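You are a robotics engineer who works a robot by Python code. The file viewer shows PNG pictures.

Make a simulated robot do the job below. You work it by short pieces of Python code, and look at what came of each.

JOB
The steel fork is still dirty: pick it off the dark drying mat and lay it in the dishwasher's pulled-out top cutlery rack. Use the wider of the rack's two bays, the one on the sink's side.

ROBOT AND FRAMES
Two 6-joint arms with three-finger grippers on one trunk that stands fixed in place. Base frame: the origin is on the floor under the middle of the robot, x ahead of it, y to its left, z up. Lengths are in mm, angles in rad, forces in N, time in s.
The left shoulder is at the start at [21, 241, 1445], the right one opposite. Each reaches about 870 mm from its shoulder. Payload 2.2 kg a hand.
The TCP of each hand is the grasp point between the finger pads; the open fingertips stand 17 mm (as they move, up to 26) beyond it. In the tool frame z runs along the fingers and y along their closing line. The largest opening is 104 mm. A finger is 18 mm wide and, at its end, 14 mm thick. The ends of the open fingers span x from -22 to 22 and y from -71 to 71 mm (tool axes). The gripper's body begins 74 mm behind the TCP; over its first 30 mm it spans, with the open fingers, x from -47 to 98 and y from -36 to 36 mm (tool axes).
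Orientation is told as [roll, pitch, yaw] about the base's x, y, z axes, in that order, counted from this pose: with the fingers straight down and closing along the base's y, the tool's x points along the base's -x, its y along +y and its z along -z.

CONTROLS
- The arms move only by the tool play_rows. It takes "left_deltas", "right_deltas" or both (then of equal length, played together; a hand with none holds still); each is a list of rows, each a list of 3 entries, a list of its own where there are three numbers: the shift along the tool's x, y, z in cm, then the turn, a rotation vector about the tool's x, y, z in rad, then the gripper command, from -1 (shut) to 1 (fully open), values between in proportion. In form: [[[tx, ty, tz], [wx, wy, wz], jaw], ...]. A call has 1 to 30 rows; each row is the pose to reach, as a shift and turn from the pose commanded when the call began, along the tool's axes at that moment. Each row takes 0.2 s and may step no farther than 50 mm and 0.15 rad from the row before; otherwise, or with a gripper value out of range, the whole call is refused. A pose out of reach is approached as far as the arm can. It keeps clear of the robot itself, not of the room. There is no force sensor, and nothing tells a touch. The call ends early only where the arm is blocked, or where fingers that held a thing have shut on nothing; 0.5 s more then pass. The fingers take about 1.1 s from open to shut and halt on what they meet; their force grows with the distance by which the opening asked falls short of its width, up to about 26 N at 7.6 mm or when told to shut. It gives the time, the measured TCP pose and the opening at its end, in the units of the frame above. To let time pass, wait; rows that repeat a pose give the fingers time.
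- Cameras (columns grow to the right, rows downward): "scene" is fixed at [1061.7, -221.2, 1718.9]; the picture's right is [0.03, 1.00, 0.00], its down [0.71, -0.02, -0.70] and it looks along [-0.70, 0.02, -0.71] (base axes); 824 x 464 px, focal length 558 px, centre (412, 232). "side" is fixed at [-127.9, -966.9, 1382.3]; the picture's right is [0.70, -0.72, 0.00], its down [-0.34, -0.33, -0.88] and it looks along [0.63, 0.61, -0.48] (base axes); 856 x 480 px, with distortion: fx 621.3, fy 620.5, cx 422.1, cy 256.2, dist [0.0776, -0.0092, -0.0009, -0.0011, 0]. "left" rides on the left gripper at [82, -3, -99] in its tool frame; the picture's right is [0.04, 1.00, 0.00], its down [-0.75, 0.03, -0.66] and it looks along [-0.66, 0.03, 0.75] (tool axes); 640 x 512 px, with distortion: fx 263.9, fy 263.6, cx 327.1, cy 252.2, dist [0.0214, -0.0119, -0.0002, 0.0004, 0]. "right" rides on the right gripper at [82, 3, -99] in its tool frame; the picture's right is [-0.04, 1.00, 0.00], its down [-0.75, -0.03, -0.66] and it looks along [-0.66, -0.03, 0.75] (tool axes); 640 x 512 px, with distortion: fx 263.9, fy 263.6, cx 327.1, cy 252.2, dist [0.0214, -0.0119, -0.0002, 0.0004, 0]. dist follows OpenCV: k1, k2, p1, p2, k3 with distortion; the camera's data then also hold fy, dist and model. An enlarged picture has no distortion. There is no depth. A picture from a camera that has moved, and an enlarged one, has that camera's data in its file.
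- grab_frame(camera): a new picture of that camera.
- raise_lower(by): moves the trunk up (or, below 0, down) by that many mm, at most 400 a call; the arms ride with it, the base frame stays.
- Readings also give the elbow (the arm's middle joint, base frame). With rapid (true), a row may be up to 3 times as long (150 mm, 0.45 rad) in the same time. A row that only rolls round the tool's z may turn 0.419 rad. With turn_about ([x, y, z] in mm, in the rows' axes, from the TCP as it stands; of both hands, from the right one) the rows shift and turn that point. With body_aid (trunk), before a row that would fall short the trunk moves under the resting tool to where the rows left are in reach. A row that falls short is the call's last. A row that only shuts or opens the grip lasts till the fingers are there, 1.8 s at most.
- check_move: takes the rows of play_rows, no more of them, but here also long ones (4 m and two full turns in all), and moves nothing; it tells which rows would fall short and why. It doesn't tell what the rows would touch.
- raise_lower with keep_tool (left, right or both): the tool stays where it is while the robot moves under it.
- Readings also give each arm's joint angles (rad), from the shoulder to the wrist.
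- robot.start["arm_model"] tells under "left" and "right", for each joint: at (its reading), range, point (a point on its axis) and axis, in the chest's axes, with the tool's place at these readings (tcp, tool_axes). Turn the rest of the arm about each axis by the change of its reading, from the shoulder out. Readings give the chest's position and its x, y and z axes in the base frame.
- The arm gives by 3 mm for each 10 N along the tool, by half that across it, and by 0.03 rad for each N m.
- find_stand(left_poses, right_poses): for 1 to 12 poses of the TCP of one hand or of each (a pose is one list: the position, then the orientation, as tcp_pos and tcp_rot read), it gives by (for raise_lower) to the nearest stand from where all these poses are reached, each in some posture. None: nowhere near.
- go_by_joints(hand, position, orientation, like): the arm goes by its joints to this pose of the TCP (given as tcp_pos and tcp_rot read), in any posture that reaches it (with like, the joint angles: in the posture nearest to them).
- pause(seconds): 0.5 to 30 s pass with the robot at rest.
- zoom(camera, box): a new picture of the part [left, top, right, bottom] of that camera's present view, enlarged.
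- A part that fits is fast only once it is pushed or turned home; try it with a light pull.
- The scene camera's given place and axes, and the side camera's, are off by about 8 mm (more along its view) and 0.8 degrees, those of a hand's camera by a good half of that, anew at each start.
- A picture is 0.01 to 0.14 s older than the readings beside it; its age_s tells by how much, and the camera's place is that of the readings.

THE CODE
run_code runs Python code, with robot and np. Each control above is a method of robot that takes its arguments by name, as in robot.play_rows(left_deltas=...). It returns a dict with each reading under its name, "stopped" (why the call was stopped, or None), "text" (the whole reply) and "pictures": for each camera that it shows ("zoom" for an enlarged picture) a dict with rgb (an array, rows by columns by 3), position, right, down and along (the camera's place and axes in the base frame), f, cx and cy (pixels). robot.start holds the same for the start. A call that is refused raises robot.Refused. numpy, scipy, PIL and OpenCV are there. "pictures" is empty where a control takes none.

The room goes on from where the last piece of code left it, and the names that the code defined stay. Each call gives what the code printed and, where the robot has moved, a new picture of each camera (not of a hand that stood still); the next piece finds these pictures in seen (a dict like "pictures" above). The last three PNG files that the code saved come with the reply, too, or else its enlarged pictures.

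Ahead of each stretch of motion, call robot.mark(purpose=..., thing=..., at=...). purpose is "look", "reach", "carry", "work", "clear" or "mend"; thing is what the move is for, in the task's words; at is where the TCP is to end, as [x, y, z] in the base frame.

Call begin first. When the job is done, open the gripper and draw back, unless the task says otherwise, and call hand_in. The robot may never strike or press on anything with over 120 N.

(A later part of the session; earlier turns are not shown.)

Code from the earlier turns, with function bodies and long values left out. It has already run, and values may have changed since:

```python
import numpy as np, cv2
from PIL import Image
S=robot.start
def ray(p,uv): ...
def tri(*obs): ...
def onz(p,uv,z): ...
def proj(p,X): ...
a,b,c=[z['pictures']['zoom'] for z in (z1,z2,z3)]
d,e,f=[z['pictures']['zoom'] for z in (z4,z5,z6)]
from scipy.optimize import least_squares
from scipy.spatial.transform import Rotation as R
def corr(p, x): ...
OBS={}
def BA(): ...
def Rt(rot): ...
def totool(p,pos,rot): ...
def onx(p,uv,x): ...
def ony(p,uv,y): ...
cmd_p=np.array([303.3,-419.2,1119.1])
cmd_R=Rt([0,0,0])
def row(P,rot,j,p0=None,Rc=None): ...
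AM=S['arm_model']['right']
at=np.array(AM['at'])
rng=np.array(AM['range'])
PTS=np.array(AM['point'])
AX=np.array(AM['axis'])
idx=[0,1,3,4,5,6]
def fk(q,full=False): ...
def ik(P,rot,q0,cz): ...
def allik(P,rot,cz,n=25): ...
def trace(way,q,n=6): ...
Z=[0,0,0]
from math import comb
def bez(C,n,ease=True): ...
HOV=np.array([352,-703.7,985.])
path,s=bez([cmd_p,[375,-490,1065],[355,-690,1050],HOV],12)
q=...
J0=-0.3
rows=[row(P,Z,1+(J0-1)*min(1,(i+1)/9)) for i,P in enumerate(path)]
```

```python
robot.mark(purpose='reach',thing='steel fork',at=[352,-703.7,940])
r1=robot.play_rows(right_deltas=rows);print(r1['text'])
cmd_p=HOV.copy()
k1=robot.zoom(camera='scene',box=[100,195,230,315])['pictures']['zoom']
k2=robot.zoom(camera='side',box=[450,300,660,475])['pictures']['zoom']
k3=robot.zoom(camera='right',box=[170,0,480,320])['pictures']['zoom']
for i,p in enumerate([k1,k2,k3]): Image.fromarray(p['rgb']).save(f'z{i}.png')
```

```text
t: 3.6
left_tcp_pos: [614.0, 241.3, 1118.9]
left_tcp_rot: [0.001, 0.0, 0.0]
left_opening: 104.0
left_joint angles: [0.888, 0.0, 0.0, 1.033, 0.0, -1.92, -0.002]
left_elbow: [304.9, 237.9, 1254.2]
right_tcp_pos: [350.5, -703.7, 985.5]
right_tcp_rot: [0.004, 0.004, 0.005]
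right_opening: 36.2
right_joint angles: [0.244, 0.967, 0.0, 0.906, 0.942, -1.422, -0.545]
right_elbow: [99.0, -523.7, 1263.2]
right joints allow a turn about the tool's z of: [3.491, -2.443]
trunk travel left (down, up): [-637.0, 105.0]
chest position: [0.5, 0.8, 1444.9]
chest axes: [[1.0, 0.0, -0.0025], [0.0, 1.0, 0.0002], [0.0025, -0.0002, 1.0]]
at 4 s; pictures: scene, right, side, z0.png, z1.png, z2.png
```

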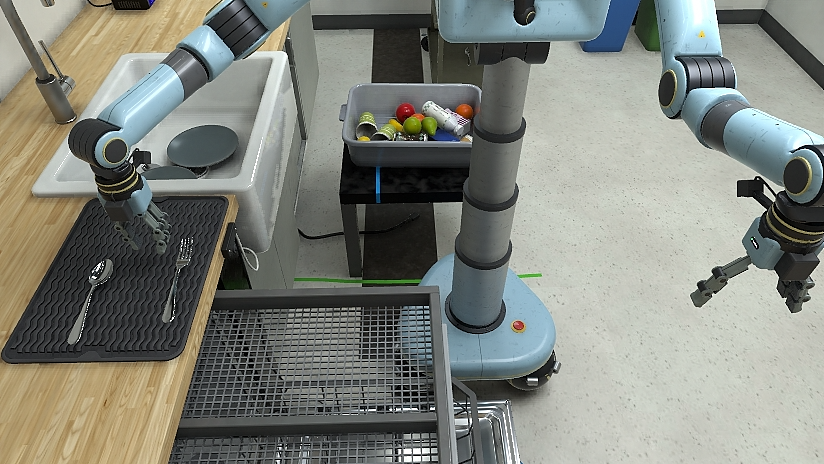

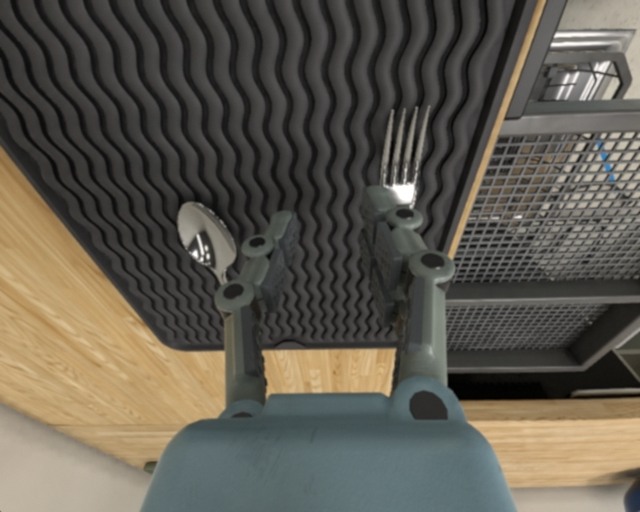

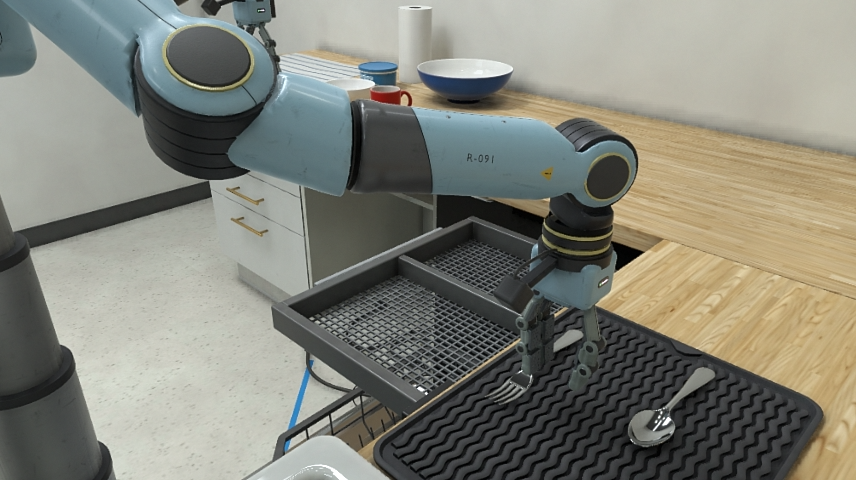

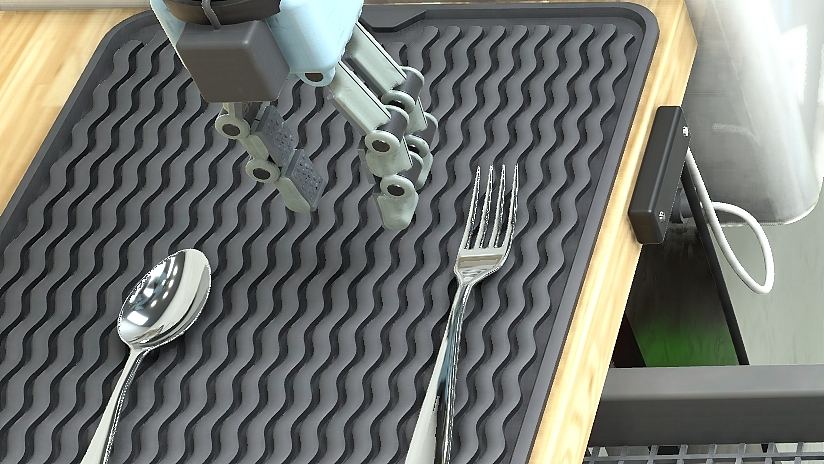

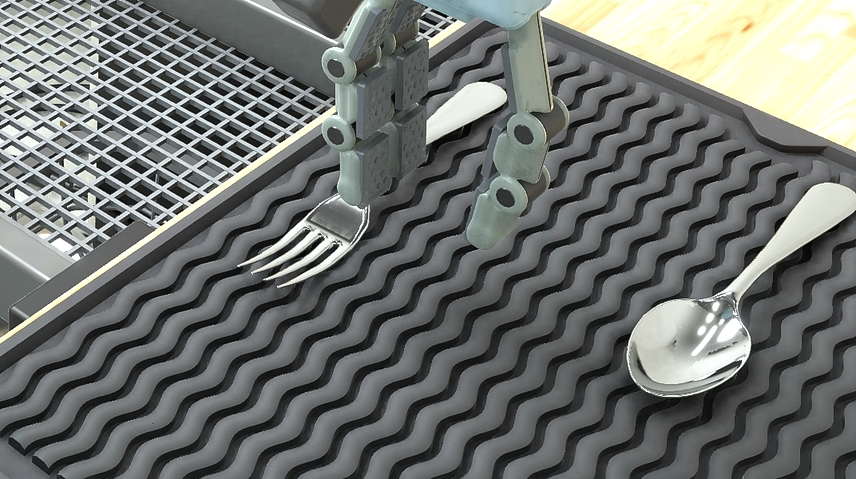

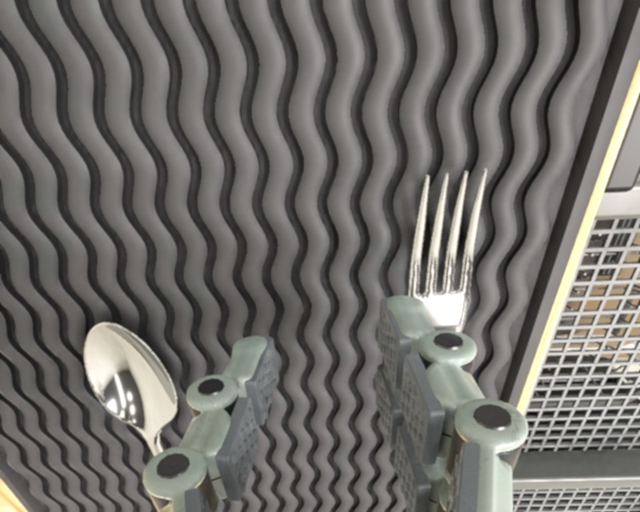

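```python
k4=robot.zoom(camera='scene',box=[110,228,250,330])['pictures']['zoom']
k5=robot.zoom(camera='side',box=[470,318,615,410])['pictures']['zoom']
k6=robot.zoom(camera='right',box=[330,90,480,230])['pictures']['zoom']
for i,p in enumerate([k4,k5,k6]): Image.fromarray(p['rgb']).save(f'z{i}.png')
```

```text
at 4 s; pictures: z0.png, z1.png, z2.png
```

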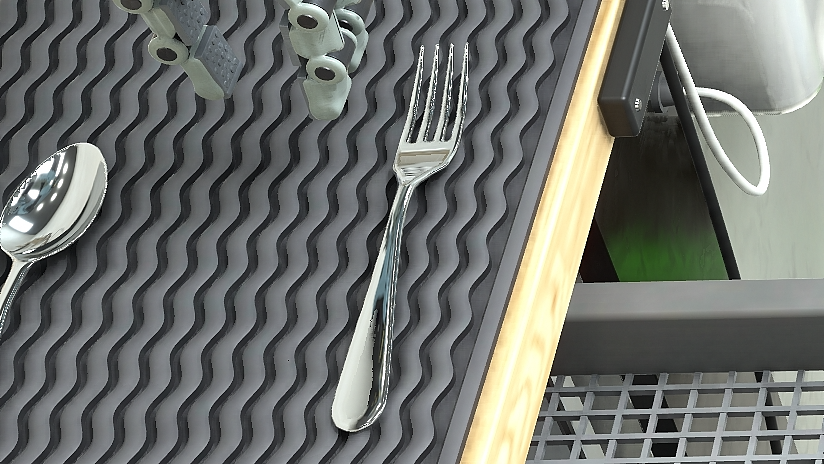

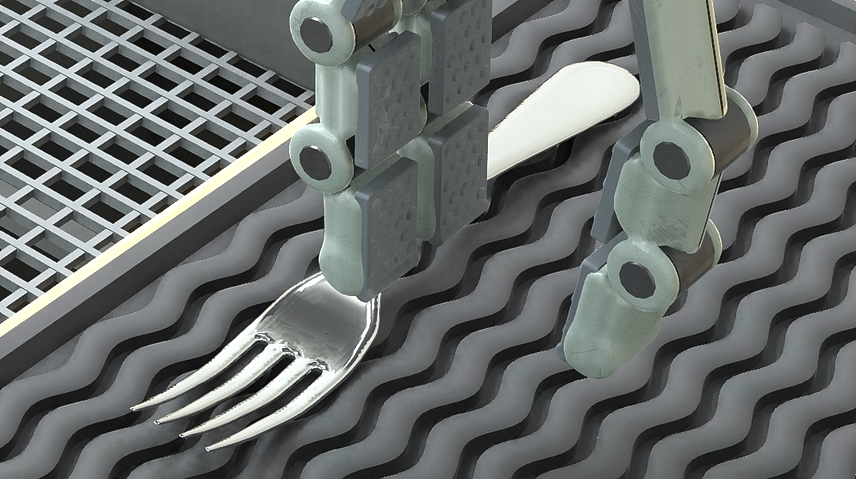

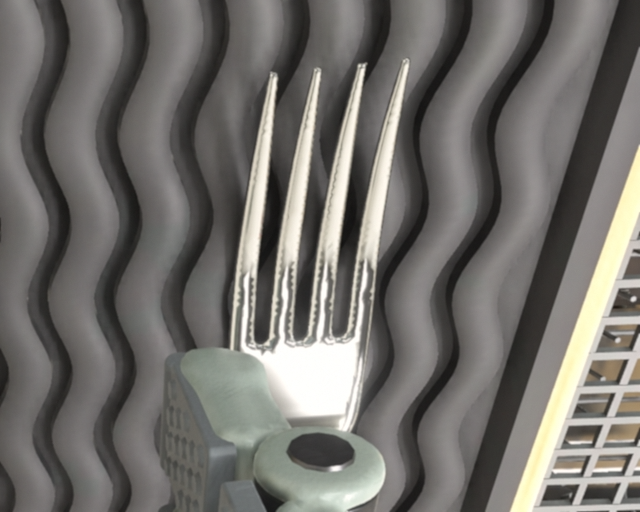

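```python
OBS['n tineL']=[('scene',k4,(422,46)),('side',k5,(207,449)),('right',k6,(274,73))]
OBS['n tineR']=[('scene',k4,(467,44)),('side',k5,(132,409)),('right',k6,(406,60))]
OBS['n slot']=[('scene',k4,(427,142)),('side',k5,(287,353)),('right',k6,(300,343))]
OBS['n end']=[('scene',k4,(351,431)),('side',k5,(634,76))]
OBS['thumb dj']=[('side',k5,(637,279)),('right',k3,(211,386))]
OBS['thumb mj']=[('side',k5,(671,160)),('right',k3,(173,465))]
OBS['fing dj']=[('side',k5,(314,162)),('right',k3,(448,341))]
OBS['fing mj']=[('side',k5,(316,35)),('right',k3,(492,416))]
OBS['fing tip']=[('side',k5,(366,301)),('right',k6,(166,356))]
OBS['thumb tip']=[('side',k5,(563,364)),('right',k3,(273,338))]
CAL,PT=BA()
tm=(PT['n tineL']+PT['n tineR'])/2;he=PT['n end']
print('axis',he-tm,np.arctan2(*(he-tm)[[1,0]]))
k4s=corr(k4,CAL['scene'])
print('neck',onz(k4s,(406,185),PT['neck'][2]))
print('tips by scene',onx(k4s,(322,119),351+22),onx(k4s,(220,99),351+9))
```

```text
cost 25.38230015669665
scene [-0.38 -0.49 -0.09] [ -2.7   1.3 -15.3]
side [ 0.51 -0.17 -0.25] [1.8 0.7 4.1]
right [ 0.28 -0.35 -0.05] [ 0.1 -1.9  0.5]
handle_end [ 434.3 -707.   914.5] [1.3 1.2 1.6] [1.8, 1.9, 1.7]
neck [ 319.6 -705.7  928.2] [1.2 1.1 1.5] [0.4, 0.3, 0.3]
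tineL(-y) [ 238.2 -715.6  927.6] [1.2 1.2 1.5] [0.3, 0.2, 0.3]
tineR [ 238.5 -696.3  927.5] [1.2 1.2 1.5] [0.2, 0.2, 0.3]
slot mid [ 285.6 -706.3  918.4] [1.2 1.1 1.5] [1.4, 1.3, 0.3]
corner [ 340.1 -156.3  805.1] [1.5 1.3 1.8] [0.7, 0.2, 0.6]
div- [ 620.3 -176.9  801.2] [1.6 1.4 2.3] [0.5, 0.5]
div+ [ 633.9 -176.5  801.3] [1.6 1.4 2.3] [0.0, 0.0]
inner [ 359.9 -175.9  806.2] [1.5 1.2 1.8] [0.1, 0.4, 0.4]
counter inner [ 856.7 -590.9  902.2] [3.7 1.7 3. ] [0.1, 0.1]
screw1 [ 245.3 -579.9  892.8] [1.4 1.3 2.1] [0.2, 0.2]
screw2 [ 307.7 -580.2  893.6] [1.3 1.2 1.9] [0.1, 0.1]
n tineL [ 302.3 -666.7  927.3] [1.1 1.  1.5] [0.1, 0.3, 0.3]
n tineR [ 301.4 -647.6  926.9] [1.1 1.  1.5] [0.2, 0.3, 0.4]
n slot [ 349.3 -654.3  917.5] [1.1 1.  1.5] [0.9, 1.3, 0.4]
n end [ 496.6 -648.   914.7] [1.5 1.3 1.6] [1.2, 1.2]
thumb dj [ 341.3 -735.1  987.3] [1.9 1.1 2.1] [0.3, 0.3]
thumb mj [ 341.6 -738.1 1016.7] [1.9 1.1 1.8] [0.3, 0.3]
fing dj [ 327.  -669.9  988.9] [3.  1.9 3.6] [0.2, 0.2]
fing mj [ 325.6 -668.3 1019.5] [5.9 3.6 5.6] [0.0, 0.0]
fing tip [ 328.8 -684.3  960.8] [2.1 1.3 2.9] [0.3, 0.3]
thumb tip [ 345.  -720.5  956. ] [1.9 1.1 2.5] [0.1, 0.1]
[2.9, 3.7, 3.0, 0.8, 0.4, 2.2, 1.4, 1.8, 2.2]
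axis [194.7540887    9.12779221 -12.44679106] 0.04683402324666524
neck [ 382.9 -651.8  928.2]
tips by scene [ 373.  -679.2  958.9] [ 360.  -724.9  958.1]
at 4 s; pictures: none, as the robot has not moved
```

```python
cs=corr(c,CAL['right']);bs=corr(b,CAL['side']);as_=corr(a,CAL['scene'])
for uv in [(200,268),(222,303),(245,335),(270,365),(298,398),(325,428),(345,447)]: print(ony(cs,uv,-706.3))
for uv in [(391,247),(420,218),(460,188),(510,150),(570,113)]: print('s',ony(bs,uv,-706.3))
def ortho(p,xs,ys,z):
    X,Y=np.meshgrid(xs,ys);D=np.stack([X,Y,np.full_like(X,z)],-1)-p['position']
    w=D@p['along'];u=p['cx']+p['f']*(D@p['right'])/w;v=p['cy']+p['f']*(D@p['down'])/w
    return cv2.remap(cv2.cvtColor(p['rgb'],cv2.COLOR_RGB2GRAY).astype(np.float32),u.astype(np.float32),v.astype(np.float32),cv2.INTER_LINEAR)
xs=np.arange(255,315,.25);ys=np.arange(-745,-685,.25)
k2s=corr(k2,CAL['side']);k3s=corr(k3,CAL['right']);k1s=corr(k1,CAL['scene'])
for z in range(904,919):
    A=ortho(k2s,xs,ys,z);B=ortho(k3s,xs,ys,z)
    print(z,round(np.corrcoef(A.ravel(),B.ravel())[0,1],3))
xs=np.arange(290,510,.25);ys=np.arange(-685,-620,.25)
Image.fromarray(np.vstack([ortho(k4s,xs,ys,z) for z in (916,925)]).astype(np.uint8)).save('o.png')
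```

```text
[ 320.1 -706.3  927.6]
[ 336.8 -706.3  928.5]
[ 353.8 -706.3  927.9]
[ 371.9 -706.3  925.5]
[ 394.  -706.3  922.4]
[ 416.8 -706.3  918.3]
[ 433.8 -706.3  913.7]
s [ 318.9 -706.3  928.6]
s [ 332.4 -706.3  930.4]
s [ 352.3 -706.3  928.7]
s [ 378.3 -706.3  926.8]
s [ 412.2 -706.3  920.6]
904 -0.246
905 -0.296
906 -0.312
907 -0.283
908 -0.213
909 -0.109
910 0.028
911 0.206
912 0.409
913 0.577
914 0.702
915 0.762
916 0.658
917 0.472
918 0.263
at 4 s; pictures: o.png
```

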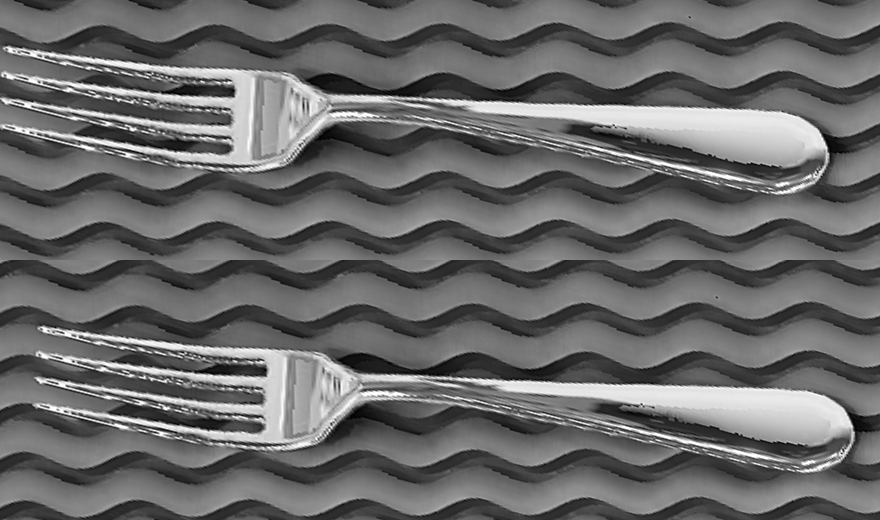

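```python
YAW=0.047
G=np.array([417,-651.8,943.5])
path,s=bez([cmd_p,[400,-665,985],[417,-651.8,990],G],8)
print(path.round(1))
rows=[row(P,[0,0,YAW*min(1,u*1.4)],J0) for P,u in zip(path,s)]
ck=robot.check_move(right_deltas=rows)['text'];print(ck)
if 'every row' in ck:
    robot.mark(purpose='reach',thing='steel fork',at=G.tolist())
    r2=robot.play_rows(right_deltas=rows);print(r2['text'])
    cmd_p=G.copy();cmd_R=Rt([0,0,YAW])
    m1=robot.zoom(camera='scene',box=[110,228,250,330])['pictures']['zoom']
    m2=robot.zoom(camera='side',box=[470,305,615,410])['pictures']['zoom']
    m3=robot.zoom(camera='right',box=[220,120,430,350])['pictures']['zoom']
    for i,p in enumerate([m1,m2,m3]): Image.fromarray(p['rgb']).save(f'z{i}.png')
```

```text
[[ 357.8 -699.   985. ]
 [ 367.9 -690.9  985.1]
 [ 380.9 -680.5  985.1]
 [ 395.2 -669.1  983.9]
 [ 408.6 -658.4  977.6]
 [ 415.3 -653.1  963.8]
 [ 416.8 -651.9  951. ]
 [ 417.  -651.8  943.5]]
every row is in reach
t: 5.6
left_tcp_pos: [614.3, 241.3, 1118.6]
left_tcp_rot: [0.001, 0.0, 0.0]
left_opening: 104.0
left_joint angles: [0.888, 0.0, 0.0, 1.033, 0.0, -1.92, -0.002]
left_elbow: [304.9, 237.9, 1254.2]
right_tcp_pos: [415.6, -651.6, 944.1]
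right_tcp_rot: [-0.001, 0.004, 0.045]
right_opening: 36.2
right_joint angles: [0.482, 0.752, 0.0, 0.726, 0.661, -1.395, -0.593]
right_elbow: [160.3, -474.9, 1238.7]
right joints allow a turn about the tool's z of: [3.491, -2.269]
trunk travel left (down, up): [-637.0, 105.0]
chest position: [0.9, 0.8, 1444.8]
chest axes: [[1.0, 0.0, -0.0028], [0.0, 1.0, 0.0002], [0.0028, -0.0002, 1.0]]
at 6 s; pictures: scene, right, side, z0.png, z1.png, z2.png
```

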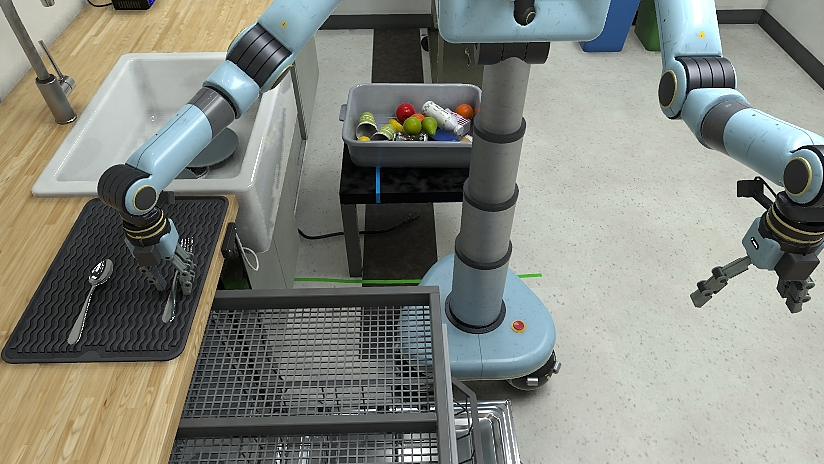

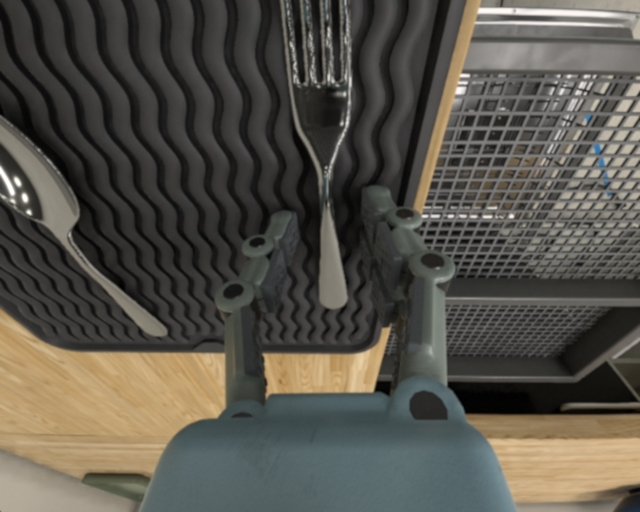

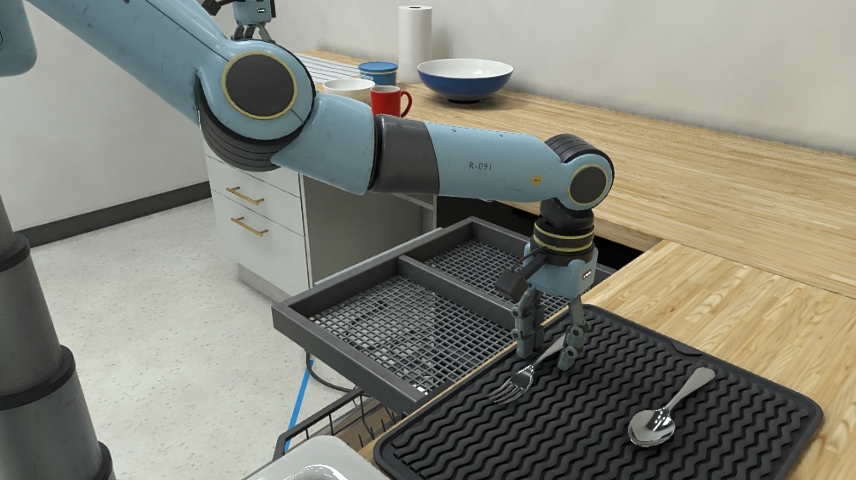

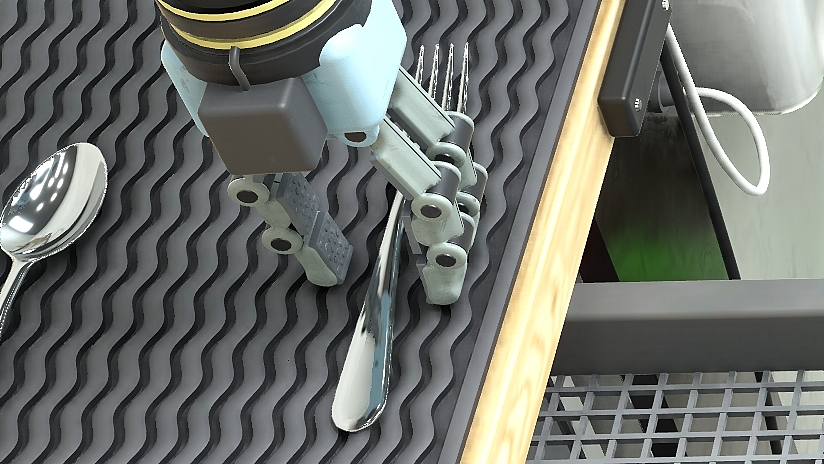

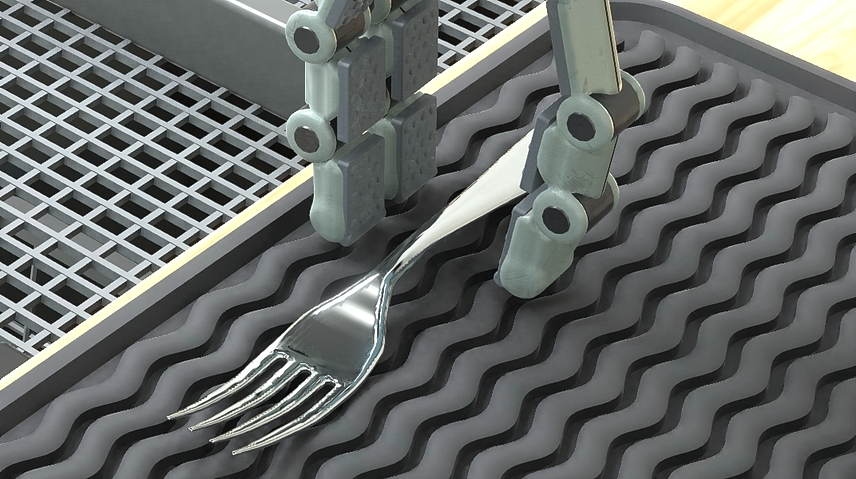

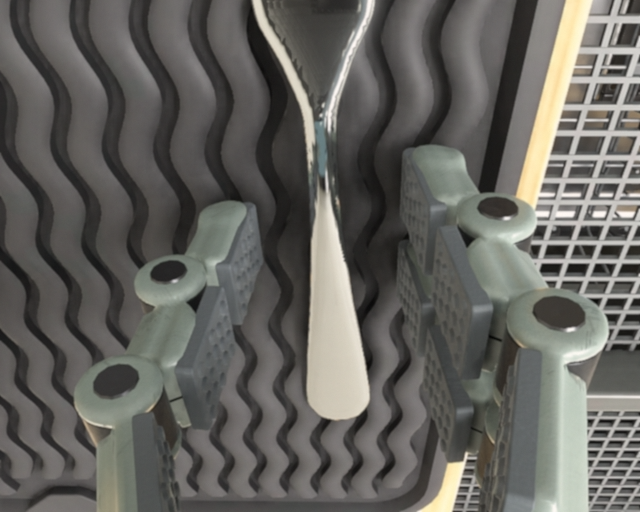

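```python
r3=robot.play_rows(right_deltas=[[[0,0,0],[0,0,0],-1]]);print(r3['text'])
m4=robot.zoom(camera='side',box=[470,305,615,410])['pictures']['zoom']
m5=robot.zoom(camera='right',box=[220,120,430,350])['pictures']['zoom']
for i,p in enumerate([m4,m5]): Image.fromarray(p['rgb']).save(f'z{i}.png')
```

```text
t: 6.3
left_tcp_pos: [614.2, 241.3, 1118.8]
left_tcp_rot: [0.001, 0.0, 0.0]
left_opening: 104.0
left_joint angles: [0.888, 0.0, 0.0, 1.033, 0.0, -1.92, -0.002]
left_elbow: [304.9, 237.9, 1254.2]
right_tcp_pos: [416.1, -651.9, 943.8]
right_tcp_rot: [-0.001, 0.006, 0.045]
right_opening: 11.1
right_joint angles: [0.489, 0.749, 0.0, 0.717, 0.658, -1.391, -0.597]
right_elbow: [164.0, -474.5, 1238.4]
right joints allow a turn about the tool's z of: [3.491, -2.269]
trunk travel left (down, up): [-637.0, 105.0]
chest position: [0.7, 0.8, 1444.8]
chest axes: [[1.0, 0.0, -0.0027], [0.0, 1.0, 0.0002], [0.0027, -0.0002, 1.0]]
at 6 s; pictures: scene, right, side, z0.png, z1.png
```

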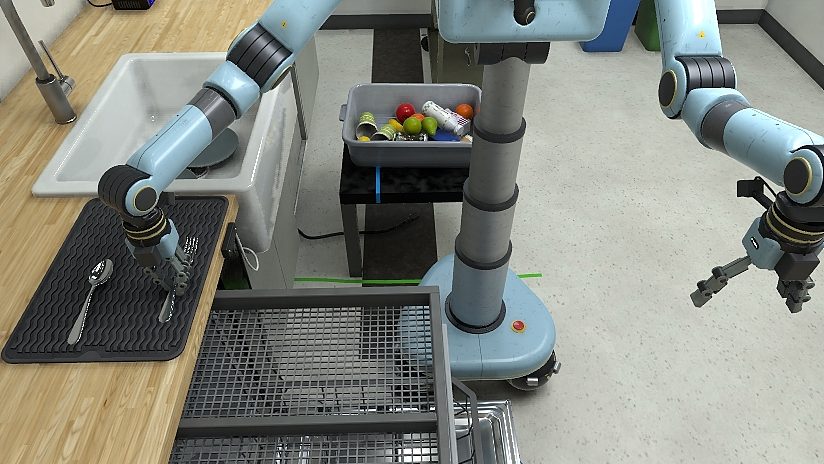

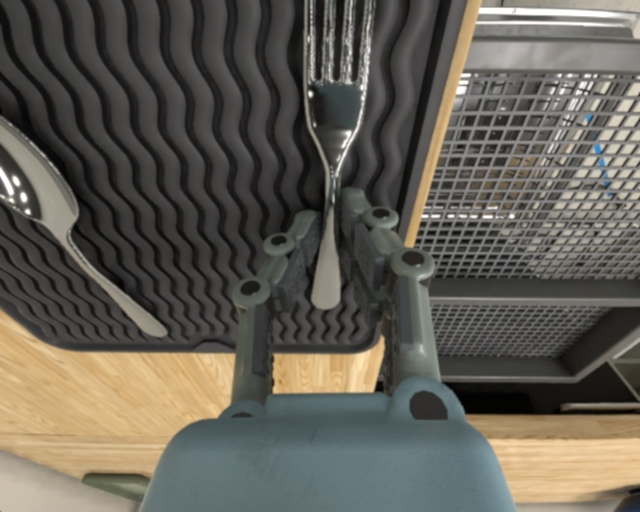

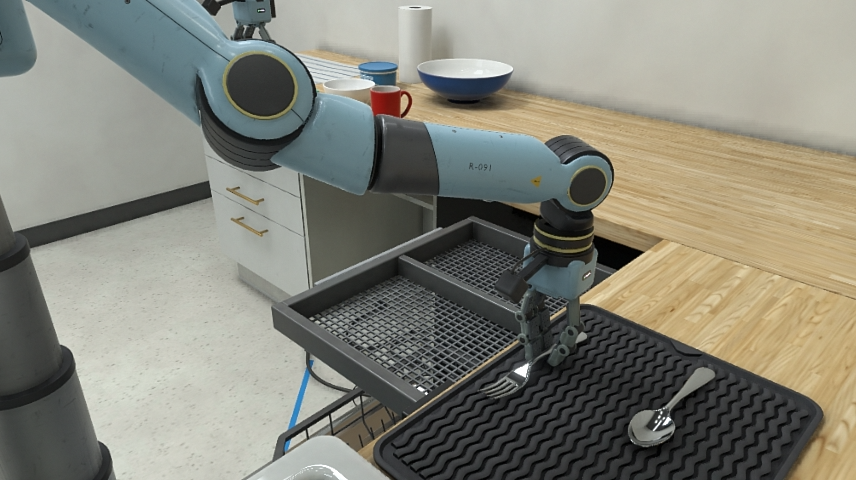

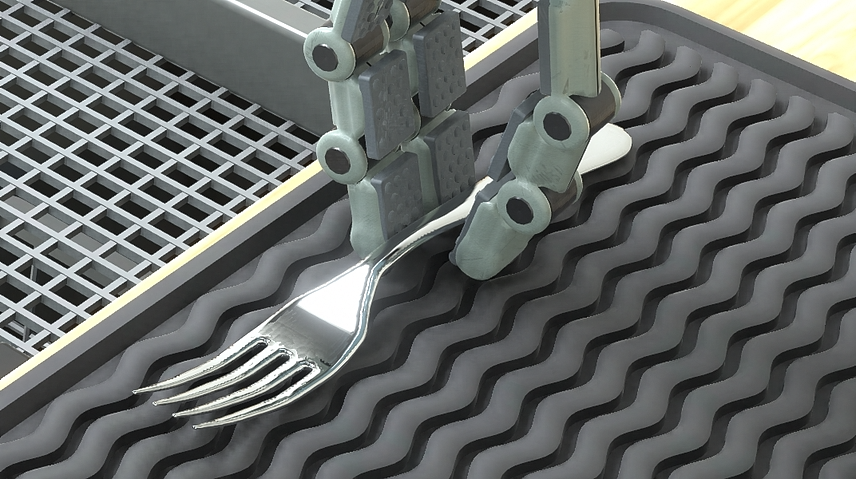

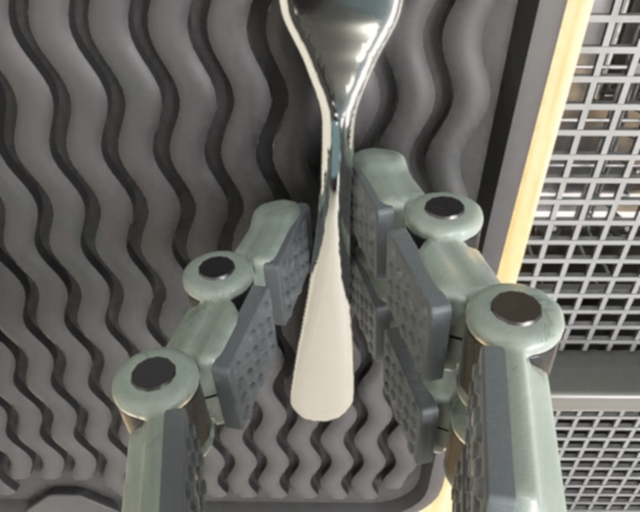

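```python
OV=np.array([508,-390,965.])
path,s=bez([cmd_p,cmd_p+[0,0,70],[425,-620,1020],[508,-400,1015],OV],15)
print(path.round())
rows=[row(P,[0,0,YAW],-1) for P in path]
ck=robot.check_move(right_deltas=rows)['text'];print(ck)
if 'every row' in ck:
    robot.mark(purpose='carry',thing='steel fork',at=[508,-390,793])
    r4=robot.play_rows(right_deltas=rows);print(r4['text'])
    cmd_p=OV.copy()
    m6=robot.zoom(camera='side',box=[370,200,530,320])['pictures']['zoom']
    m7=robot.zoom(camera='right',box=[220,120,430,350])['pictures']['zoom']
    for i,p in enumerate([m6,m7]): Image.fromarray(p['rgb']).save(f'z{i}.png')
```

```text
[[ 417. -652.  953.]
 [ 418. -649.  968.]
 [ 420. -641.  984.]
 [ 426. -624.  998.]
 [ 434. -600. 1005.]
 [ 444. -574. 1008.]
 [ 453. -547. 1009.]
 [ 463. -519. 1008.]
 [ 473. -492. 1006.]
 [ 482. -466. 1002.]
 [ 491. -442.  997.]
 [ 498. -422.  990.]
 [ 504. -405.  982.]
 [ 507. -394.  973.]
 [ 508. -390.  965.]]
every row is in reach
t: 9.6
left_tcp_pos: [614.4, 241.4, 1118.6]
left_tcp_rot: [0.001, 0.0, 0.0]
left_opening: 104.0
left_joint angles: [0.888, 0.0, 0.0, 1.033, -0.002, -1.92, -0.002]
left_elbow: [304.9, 237.9, 1254.2]
right_tcp_pos: [508.7, -390.4, 965.6]
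right_tcp_rot: [-0.001, -0.002, 0.047]
right_opening: 2.1
right_joint angles: [0.461, 0.316, 0.0, 1.225, 0.284, -1.698, -0.154]
right_elbow: [193.7, -347.5, 1162.6]
right joints allow a turn about the tool's z of: [3.142, -2.793]
trunk travel left (down, up): [-637.0, 105.0]
chest position: [1.0, 1.0, 1444.8]
chest axes: [[1.0, 0.0, -0.0029], [0.0, 1.0, 0.0001], [0.0029, -0.0001, 1.0]]
at 10 s; pictures: scene, right, side, z0.png, z1.png
```

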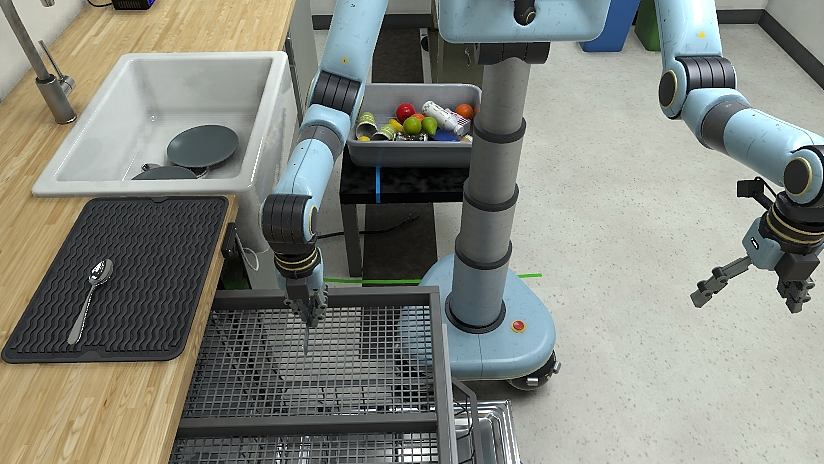

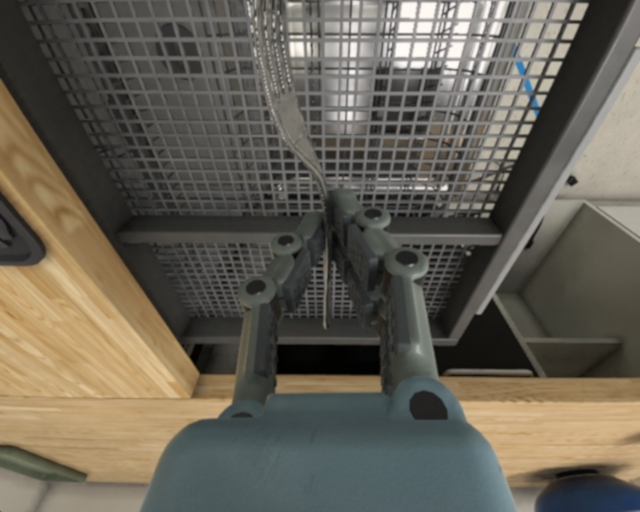

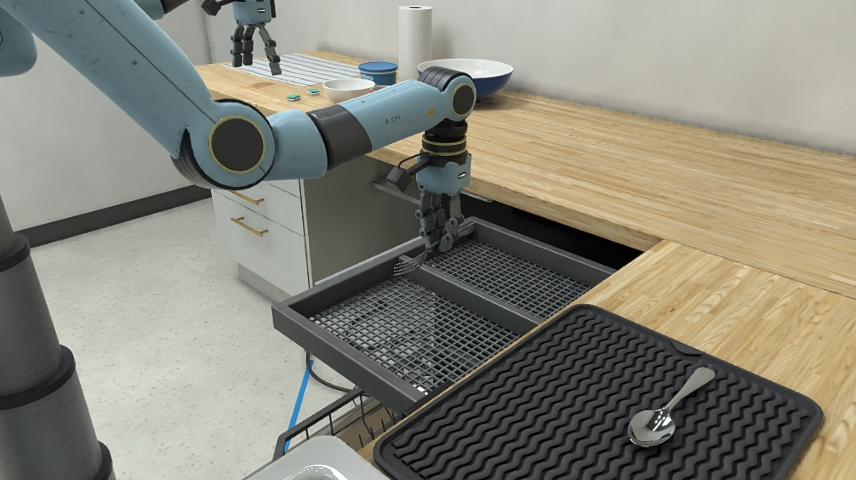

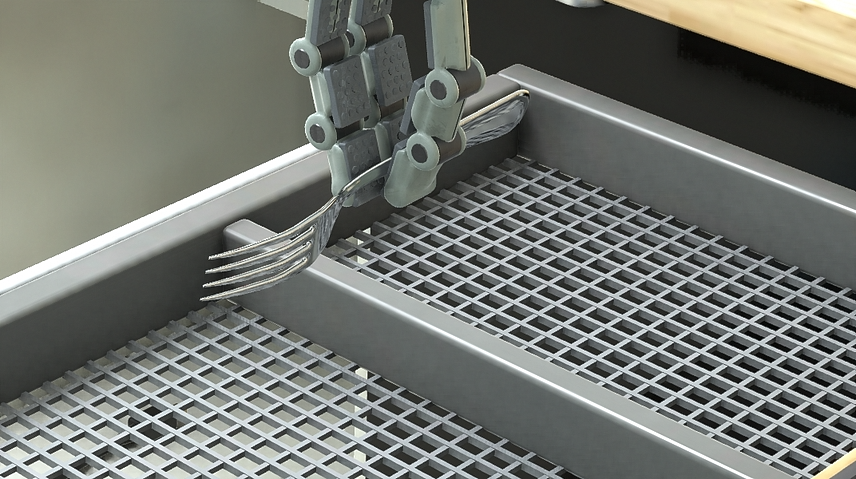

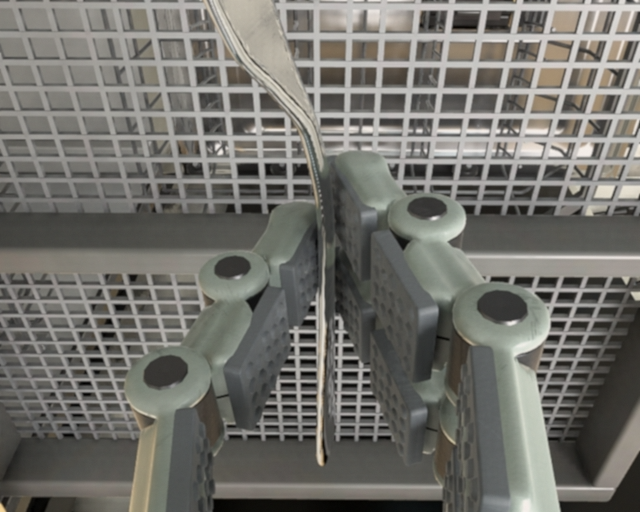

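```python
n1=robot.zoom(camera='scene',box=[250,295,380,370])['pictures']['zoom']
n2=robot.zoom(camera='right',box=[200,0,380,160])['pictures']['zoom']
n3=robot.zoom(camera='side',box=[380,210,490,285])['pictures']['zoom']
for i,p in enumerate([n1,n2,n3]): Image.fromarray(p['rgb']).save(f'z{i}.png')
```

```text
at 10 s; pictures: z0.png, z1.png, z2.png
```

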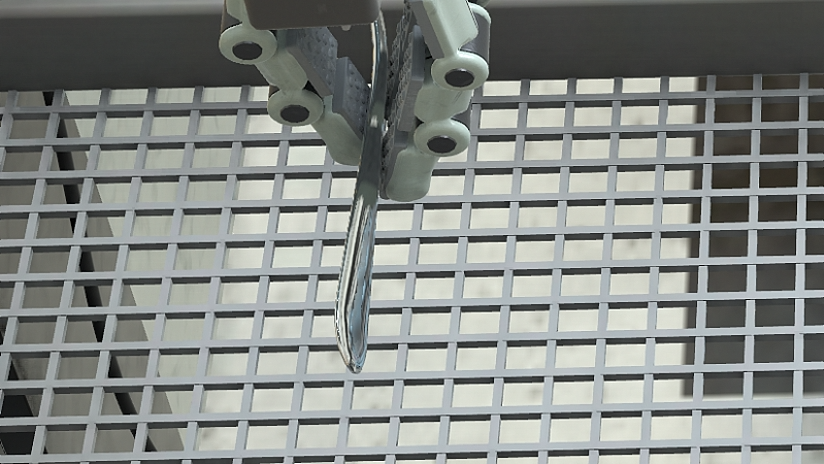

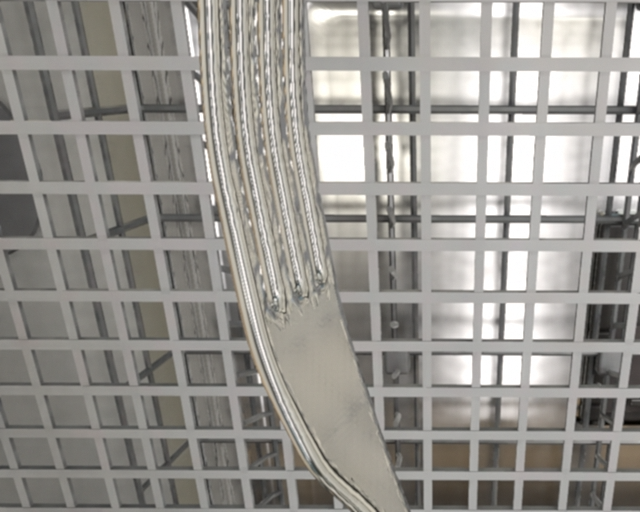

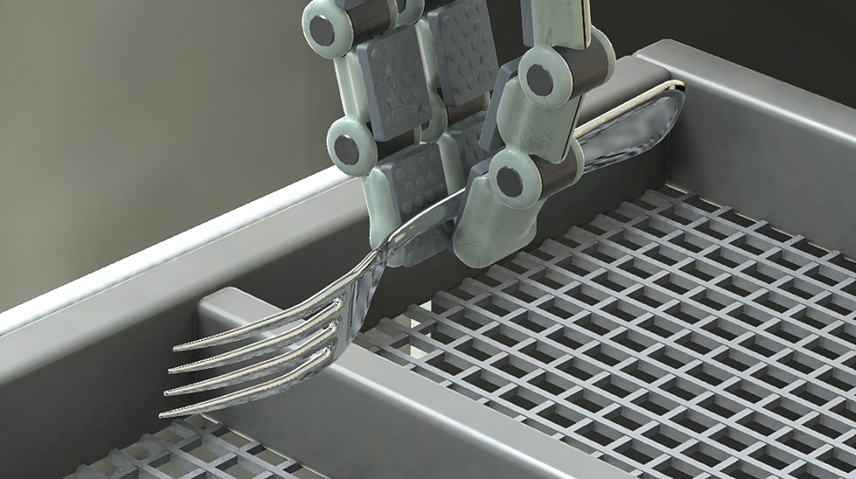

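```python
n1s=corr(n1,CAL['scene']);n2s=corr(n2,CAL['right']);n3s=corr(n3,CAL['side']);m7s=corr(m7,CAL['right'])
T=np.array(r4['right_tcp_pos'])
for nm,o in {'end':[(n1s,(356,372)),(n3s,(685,95))],'end2':[(m7s,(323,464)),(n3s,(684,88))],'slot top':[(n2s,(275,305)),(n3s,(340,302))],'slot mid':[(n2s,(298,292)),(n3s,(335,327))],'slot low':[(n2s,(320,283)),(n3s,(330,350))],
 'neck':[(m7s,(311,140)),(n3s,(380,258))],'fing tip':[(m7s,(335,155)),(n3s,(400,267))]}.items():
    X,e_=tri(*o);print(nm,X,(X-T).round(1),e_)
for y in(-405,-410,-415): print(y,ony(n3s,(174,349),y)-T,ony(n3s,(160,416),y)-T,ony(n3s,(325,368),y)-T)
print('handle low',ony(n3s,(650,147),-390)-T)
pr=corr(robot.zoom(camera='right',box=[120,0,520,300])['pictures']['zoom'],CAL['right'])
ps=corr(robot.zoom(camera='side',box=[310,270,530,400])['pictures']['zoom'],CAL['side'])
pc=corr(robot.zoom(camera='scene',box=[200,295,440,430])['pictures']['zoom'],CAL['scene'])
for i,p in enumerate([pr,ps,pc]): Image.fromarray(p['rgb']).save(f'z{i}.png')
sr=corr(seen['right'],CAL['right'])
print('divider top',tri((sr,(502,234)),(corr(e,CAL['side']),(328,125))),'divider foot',tri((sr,(490,218)),(corr(e,CAL['side']),(328,164))))
print('divider -y end',onz(sr,(119,233),802))
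```

```text
end [ 591.4 -387.5  951.4] [ 82.7   2.9 -14.2] [1.0, 1.0]
end2 [ 588.4 -390.4  954.4] [ 79.7   0.  -11.2] [0.6, 0.6]
slot top [ 444.  -408.8  954.9] [-64.7 -18.4 -10.7] [1.0, 1.0]
slot mid [ 443.9 -407.2  947.9] [-64.8 -16.8 -17.7] [1.0, 1.0]
slot low [ 444.1 -405.4  941.2] [-64.6 -15.  -24.4] [1.0, 1.0]
neck [ 477.6 -392.2  948.8] [-31.1  -1.8 -16.8] [1.4, 1.4]
fing tip [ 486.8 -388.   940.6] [-21.9   2.4 -25. ] [0.2, 0.2]
-405 [-111.7  -14.6   -5.7] [-116.3  -14.6  -20.7] [-64.4 -14.6 -29.1]
-410 [-116.4  -19.6   -1.9] [-120.9  -19.6  -16.9] [-69.4 -19.6 -25.2]
-415 [-121.   -24.6    1.8] [-125.5  -24.6  -13. ] [-74.5 -24.6 -21.2]
handle low [ 68.1   0.4 -23.3]
divider top (array([ 613.5, -183.3,  806.4]), [0.1, 0.1]) divider foot (array([ 623.5, -171.3,  757.2]), [0.5, 0.5])
divider -y end [ 618.9 -644.6  802. ]
at 10 s; pictures: z0.png, z1.png, z2.png
```

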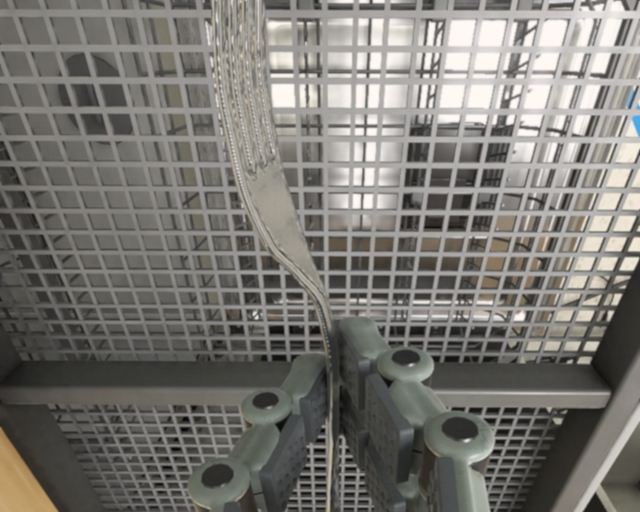

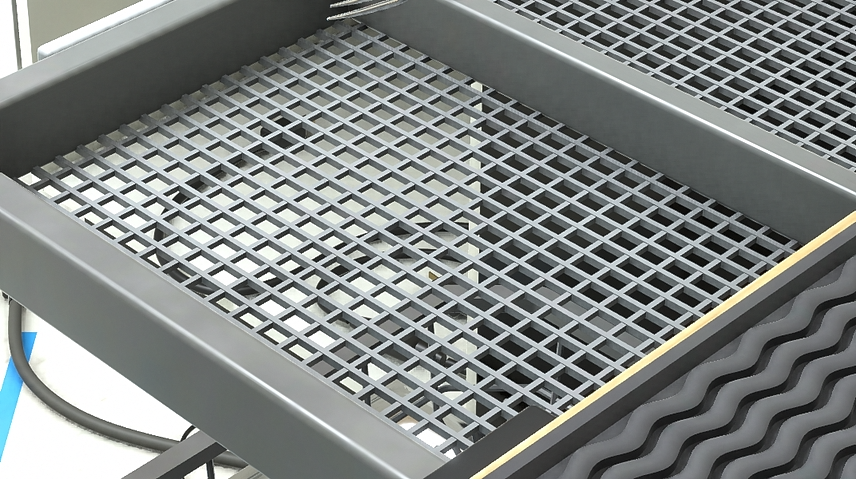

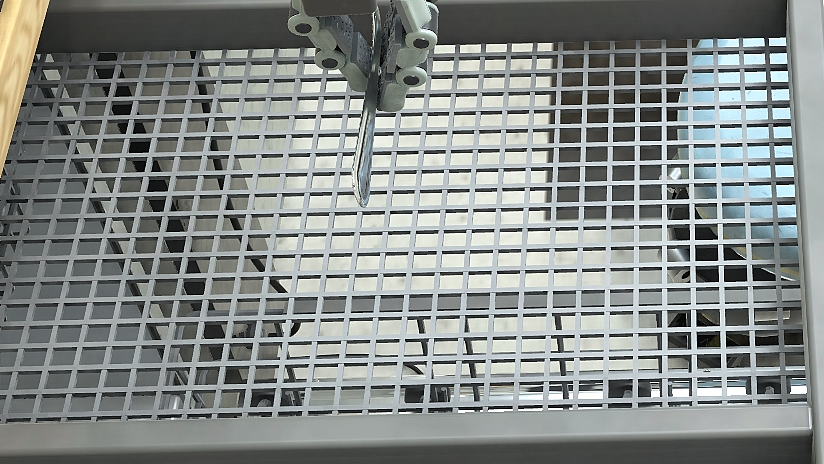

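```python
xs=np.arange(400,570,.5);ys=np.arange(-350,-215,.5)
def pitch(I,ax):
    gI=np.abs(np.gradient(I,axis=ax)).mean(axis=1-ax);gI=(gI-gI.mean())*np.hanning(len(gI))
    co=xs if ax==1 else ys
    ps_=np.arange(10,18,.005);F=np.array([np.sum(gI*np.exp(-2j*np.pi*(co-co.mean())/p)) for p in ps_]);k=np.abs(F).argmax()
    return round(ps_[k],3),round(-np.angle(F[k])/2/np.pi*ps_[k],1)
for z in (757,760,763,766):
    print(z,[(pitch(ortho(p,xs,ys,z),1),pitch(ortho(p,xs,ys,z),0)) for p in (pr,ps,pc)].__repr__().replace('np.float64',''))
X2=np.arange(340,650,.5);Y2=np.arange(-520,-160,.5)
Image.fromarray(np.hstack([ortho(p,X2,Y2,762) for p in (pr,ps,pc)]).astype(np.uint8)).save('o.png')
```

```text
757 [(((13.895), (5.1)), ((15.615), (-0.9))), (((13.615), (-3.9)), ((16.115), (4.3))), (((13.645), (1.4)), ((16.095), (-2.1)))]
760 [(((13.75), (4.4)), ((15.45), (-2.0))), (((13.525), (-6.7)), ((16.07), (1.0))), (((13.605), (3.3)), ((16.05), (-1.9)))]
763 [(((13.595), (3.8)), ((15.28), (-3.0))), (((13.465), (3.8)), ((16.02), (-2.3))), (((13.565), (5.1)), ((16.005), (-1.7)))]
766 [(((13.45), (3.1)), ((15.125), (-4.1))), (((13.41), (0.7)), ((15.975), (-5.6))), (((13.535), (-6.6)), ((15.955), (-1.6)))]
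at 10 s; pictures: o.png
```

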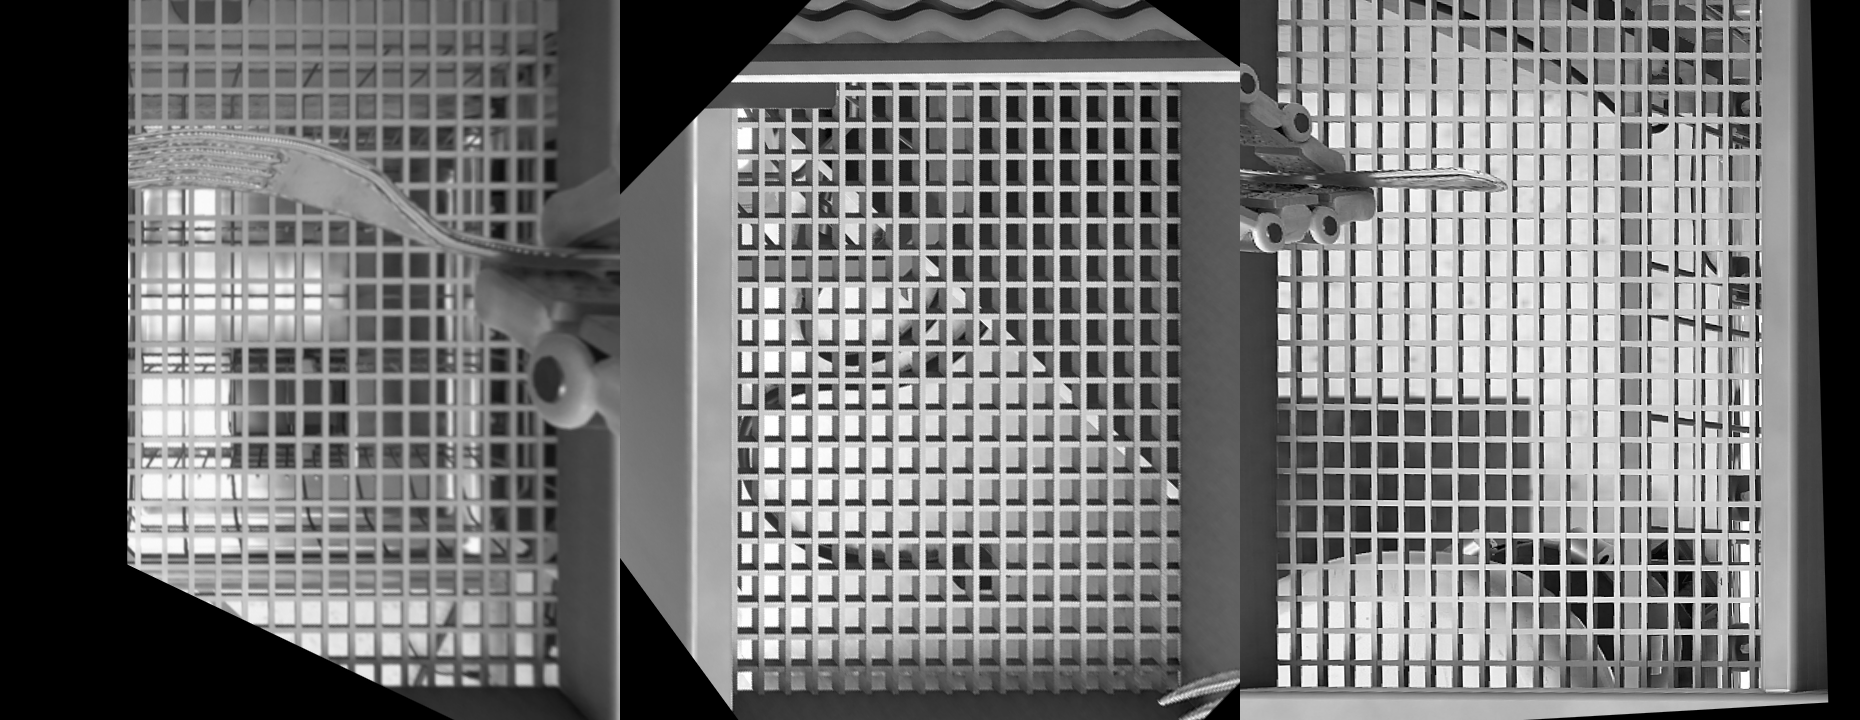

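```python
PL=np.array([507,-390,794.]);PR=np.array([0.2,0.03,YAW])
print(ik(PL,PR,r4['right_joint angles'],1325))
robot.mark(purpose='carry',thing='steel fork',at=PL.tolist())
r5=robot.raise_lower(by=-120);print(r5['text'])
dz=np.array(r5['right_tcp_pos'])-np.array(r4['right_tcp_pos']);print(dz)
if r5['stopped'] is None and np.abs(dz-[0,0,-120]).max()<3 and r5['right_opening']>1:
    cmd_p=cmd_p+[0,0,dz[2]]
    path,s=bez([cmd_p,PL],7)
    rows=[row(P,[PR[0]*min(1,u*1.15),PR[1]*min(1,u*1.15),YAW],-1) for P,u in zip(path,s)]
    ck=robot.check_move(right_deltas=rows)['text'];print(ck)
    if 'every row' in ck:
        r6=robot.play_rows(right_deltas=rows);print(r6['text'])
        cmd_p=PL.copy();cmd_R=Rt(PR)
        o1=robot.zoom(camera='side',box=[370,295,500,390])['pictures']['zoom']
        o2=robot.zoom(camera='right',box=[150,0,480,350])['pictures']['zoom']
        o3=robot.zoom(camera='scene',box=[260,330,390,415])['pictures']['zoom']
        for i,p in enumerate([o1,o2,o3]): Image.fromarray(p['rgb']).save(f'z{i}.png')
```

```text
(array([ 0.53988643,  0.34517507,  0.        ,  0.89320415,  0.48161493, -1.54725513, -0.27087959]), np.float64(2.440847368749477e-13))
t: 11.7
left_tcp_pos: [615.1, 241.1, 999.8]
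left_tcp_rot: [0.001, 0.0, 0.0]
left_opening: 104.0
left_joint angles: [0.892, 0.0, 0.0, 1.056, 0.0, -1.932, 0.0]
left_elbow: [304.5, 241.7, 1130.5]
right_tcp_pos: [507.2, -389.6, 847.4]
right_tcp_rot: [0.001, 0.0, 0.047]
right_opening: 2.1
right_joint angles: [0.463, 0.321, 0.0, 1.244, 0.291, -1.707, -0.15]
right_elbow: [192.8, -349.3, 1044.9]
trunk travel left (down, up): [-517.0, 225.0]
chest position: [3.5, 0.7, 1325.5]
chest axes: [[0.9999, 0.0, -0.016], [0.0, 1.0, 0.0001], [0.016, -0.0001, 0.9999]]
[  -1.5    0.8 -118.2]
every row is in reach
t: 13.4
left_tcp_pos: [614.4, 240.8, 998.6]
left_tcp_rot: [0.001, 0.0, 0.0]
left_opening: 104.0
left_joint angles: [0.89, 0.0, 0.0, 1.056, 0.0, -1.93, 0.0]
left_elbow: [304.5, 241.7, 1130.5]
right_tcp_pos: [506.2, -391.0, 793.0]
right_tcp_rot: [0.202, 0.03, 0.051]
right_opening: 2.1
right_joint angles: [0.539, 0.349, 0.0, 0.913, 0.492, -1.552, -0.271]
right_elbow: [212.9, -361.0, 1060.8]
right joints allow a turn about the tool's z of: [3.142, -2.618]
trunk travel left (down, up): [-517.0, 225.0]
chest position: [3.8, 0.6, 1325.4]
chest axes: [[0.9999, 0.0, -0.0162], [0.0, 1.0, 0.0001], [0.0162, -0.0001, 0.9999]]
at 13 s; pictures: scene, right, left, side, z0.png, z1.png, z2.png
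```

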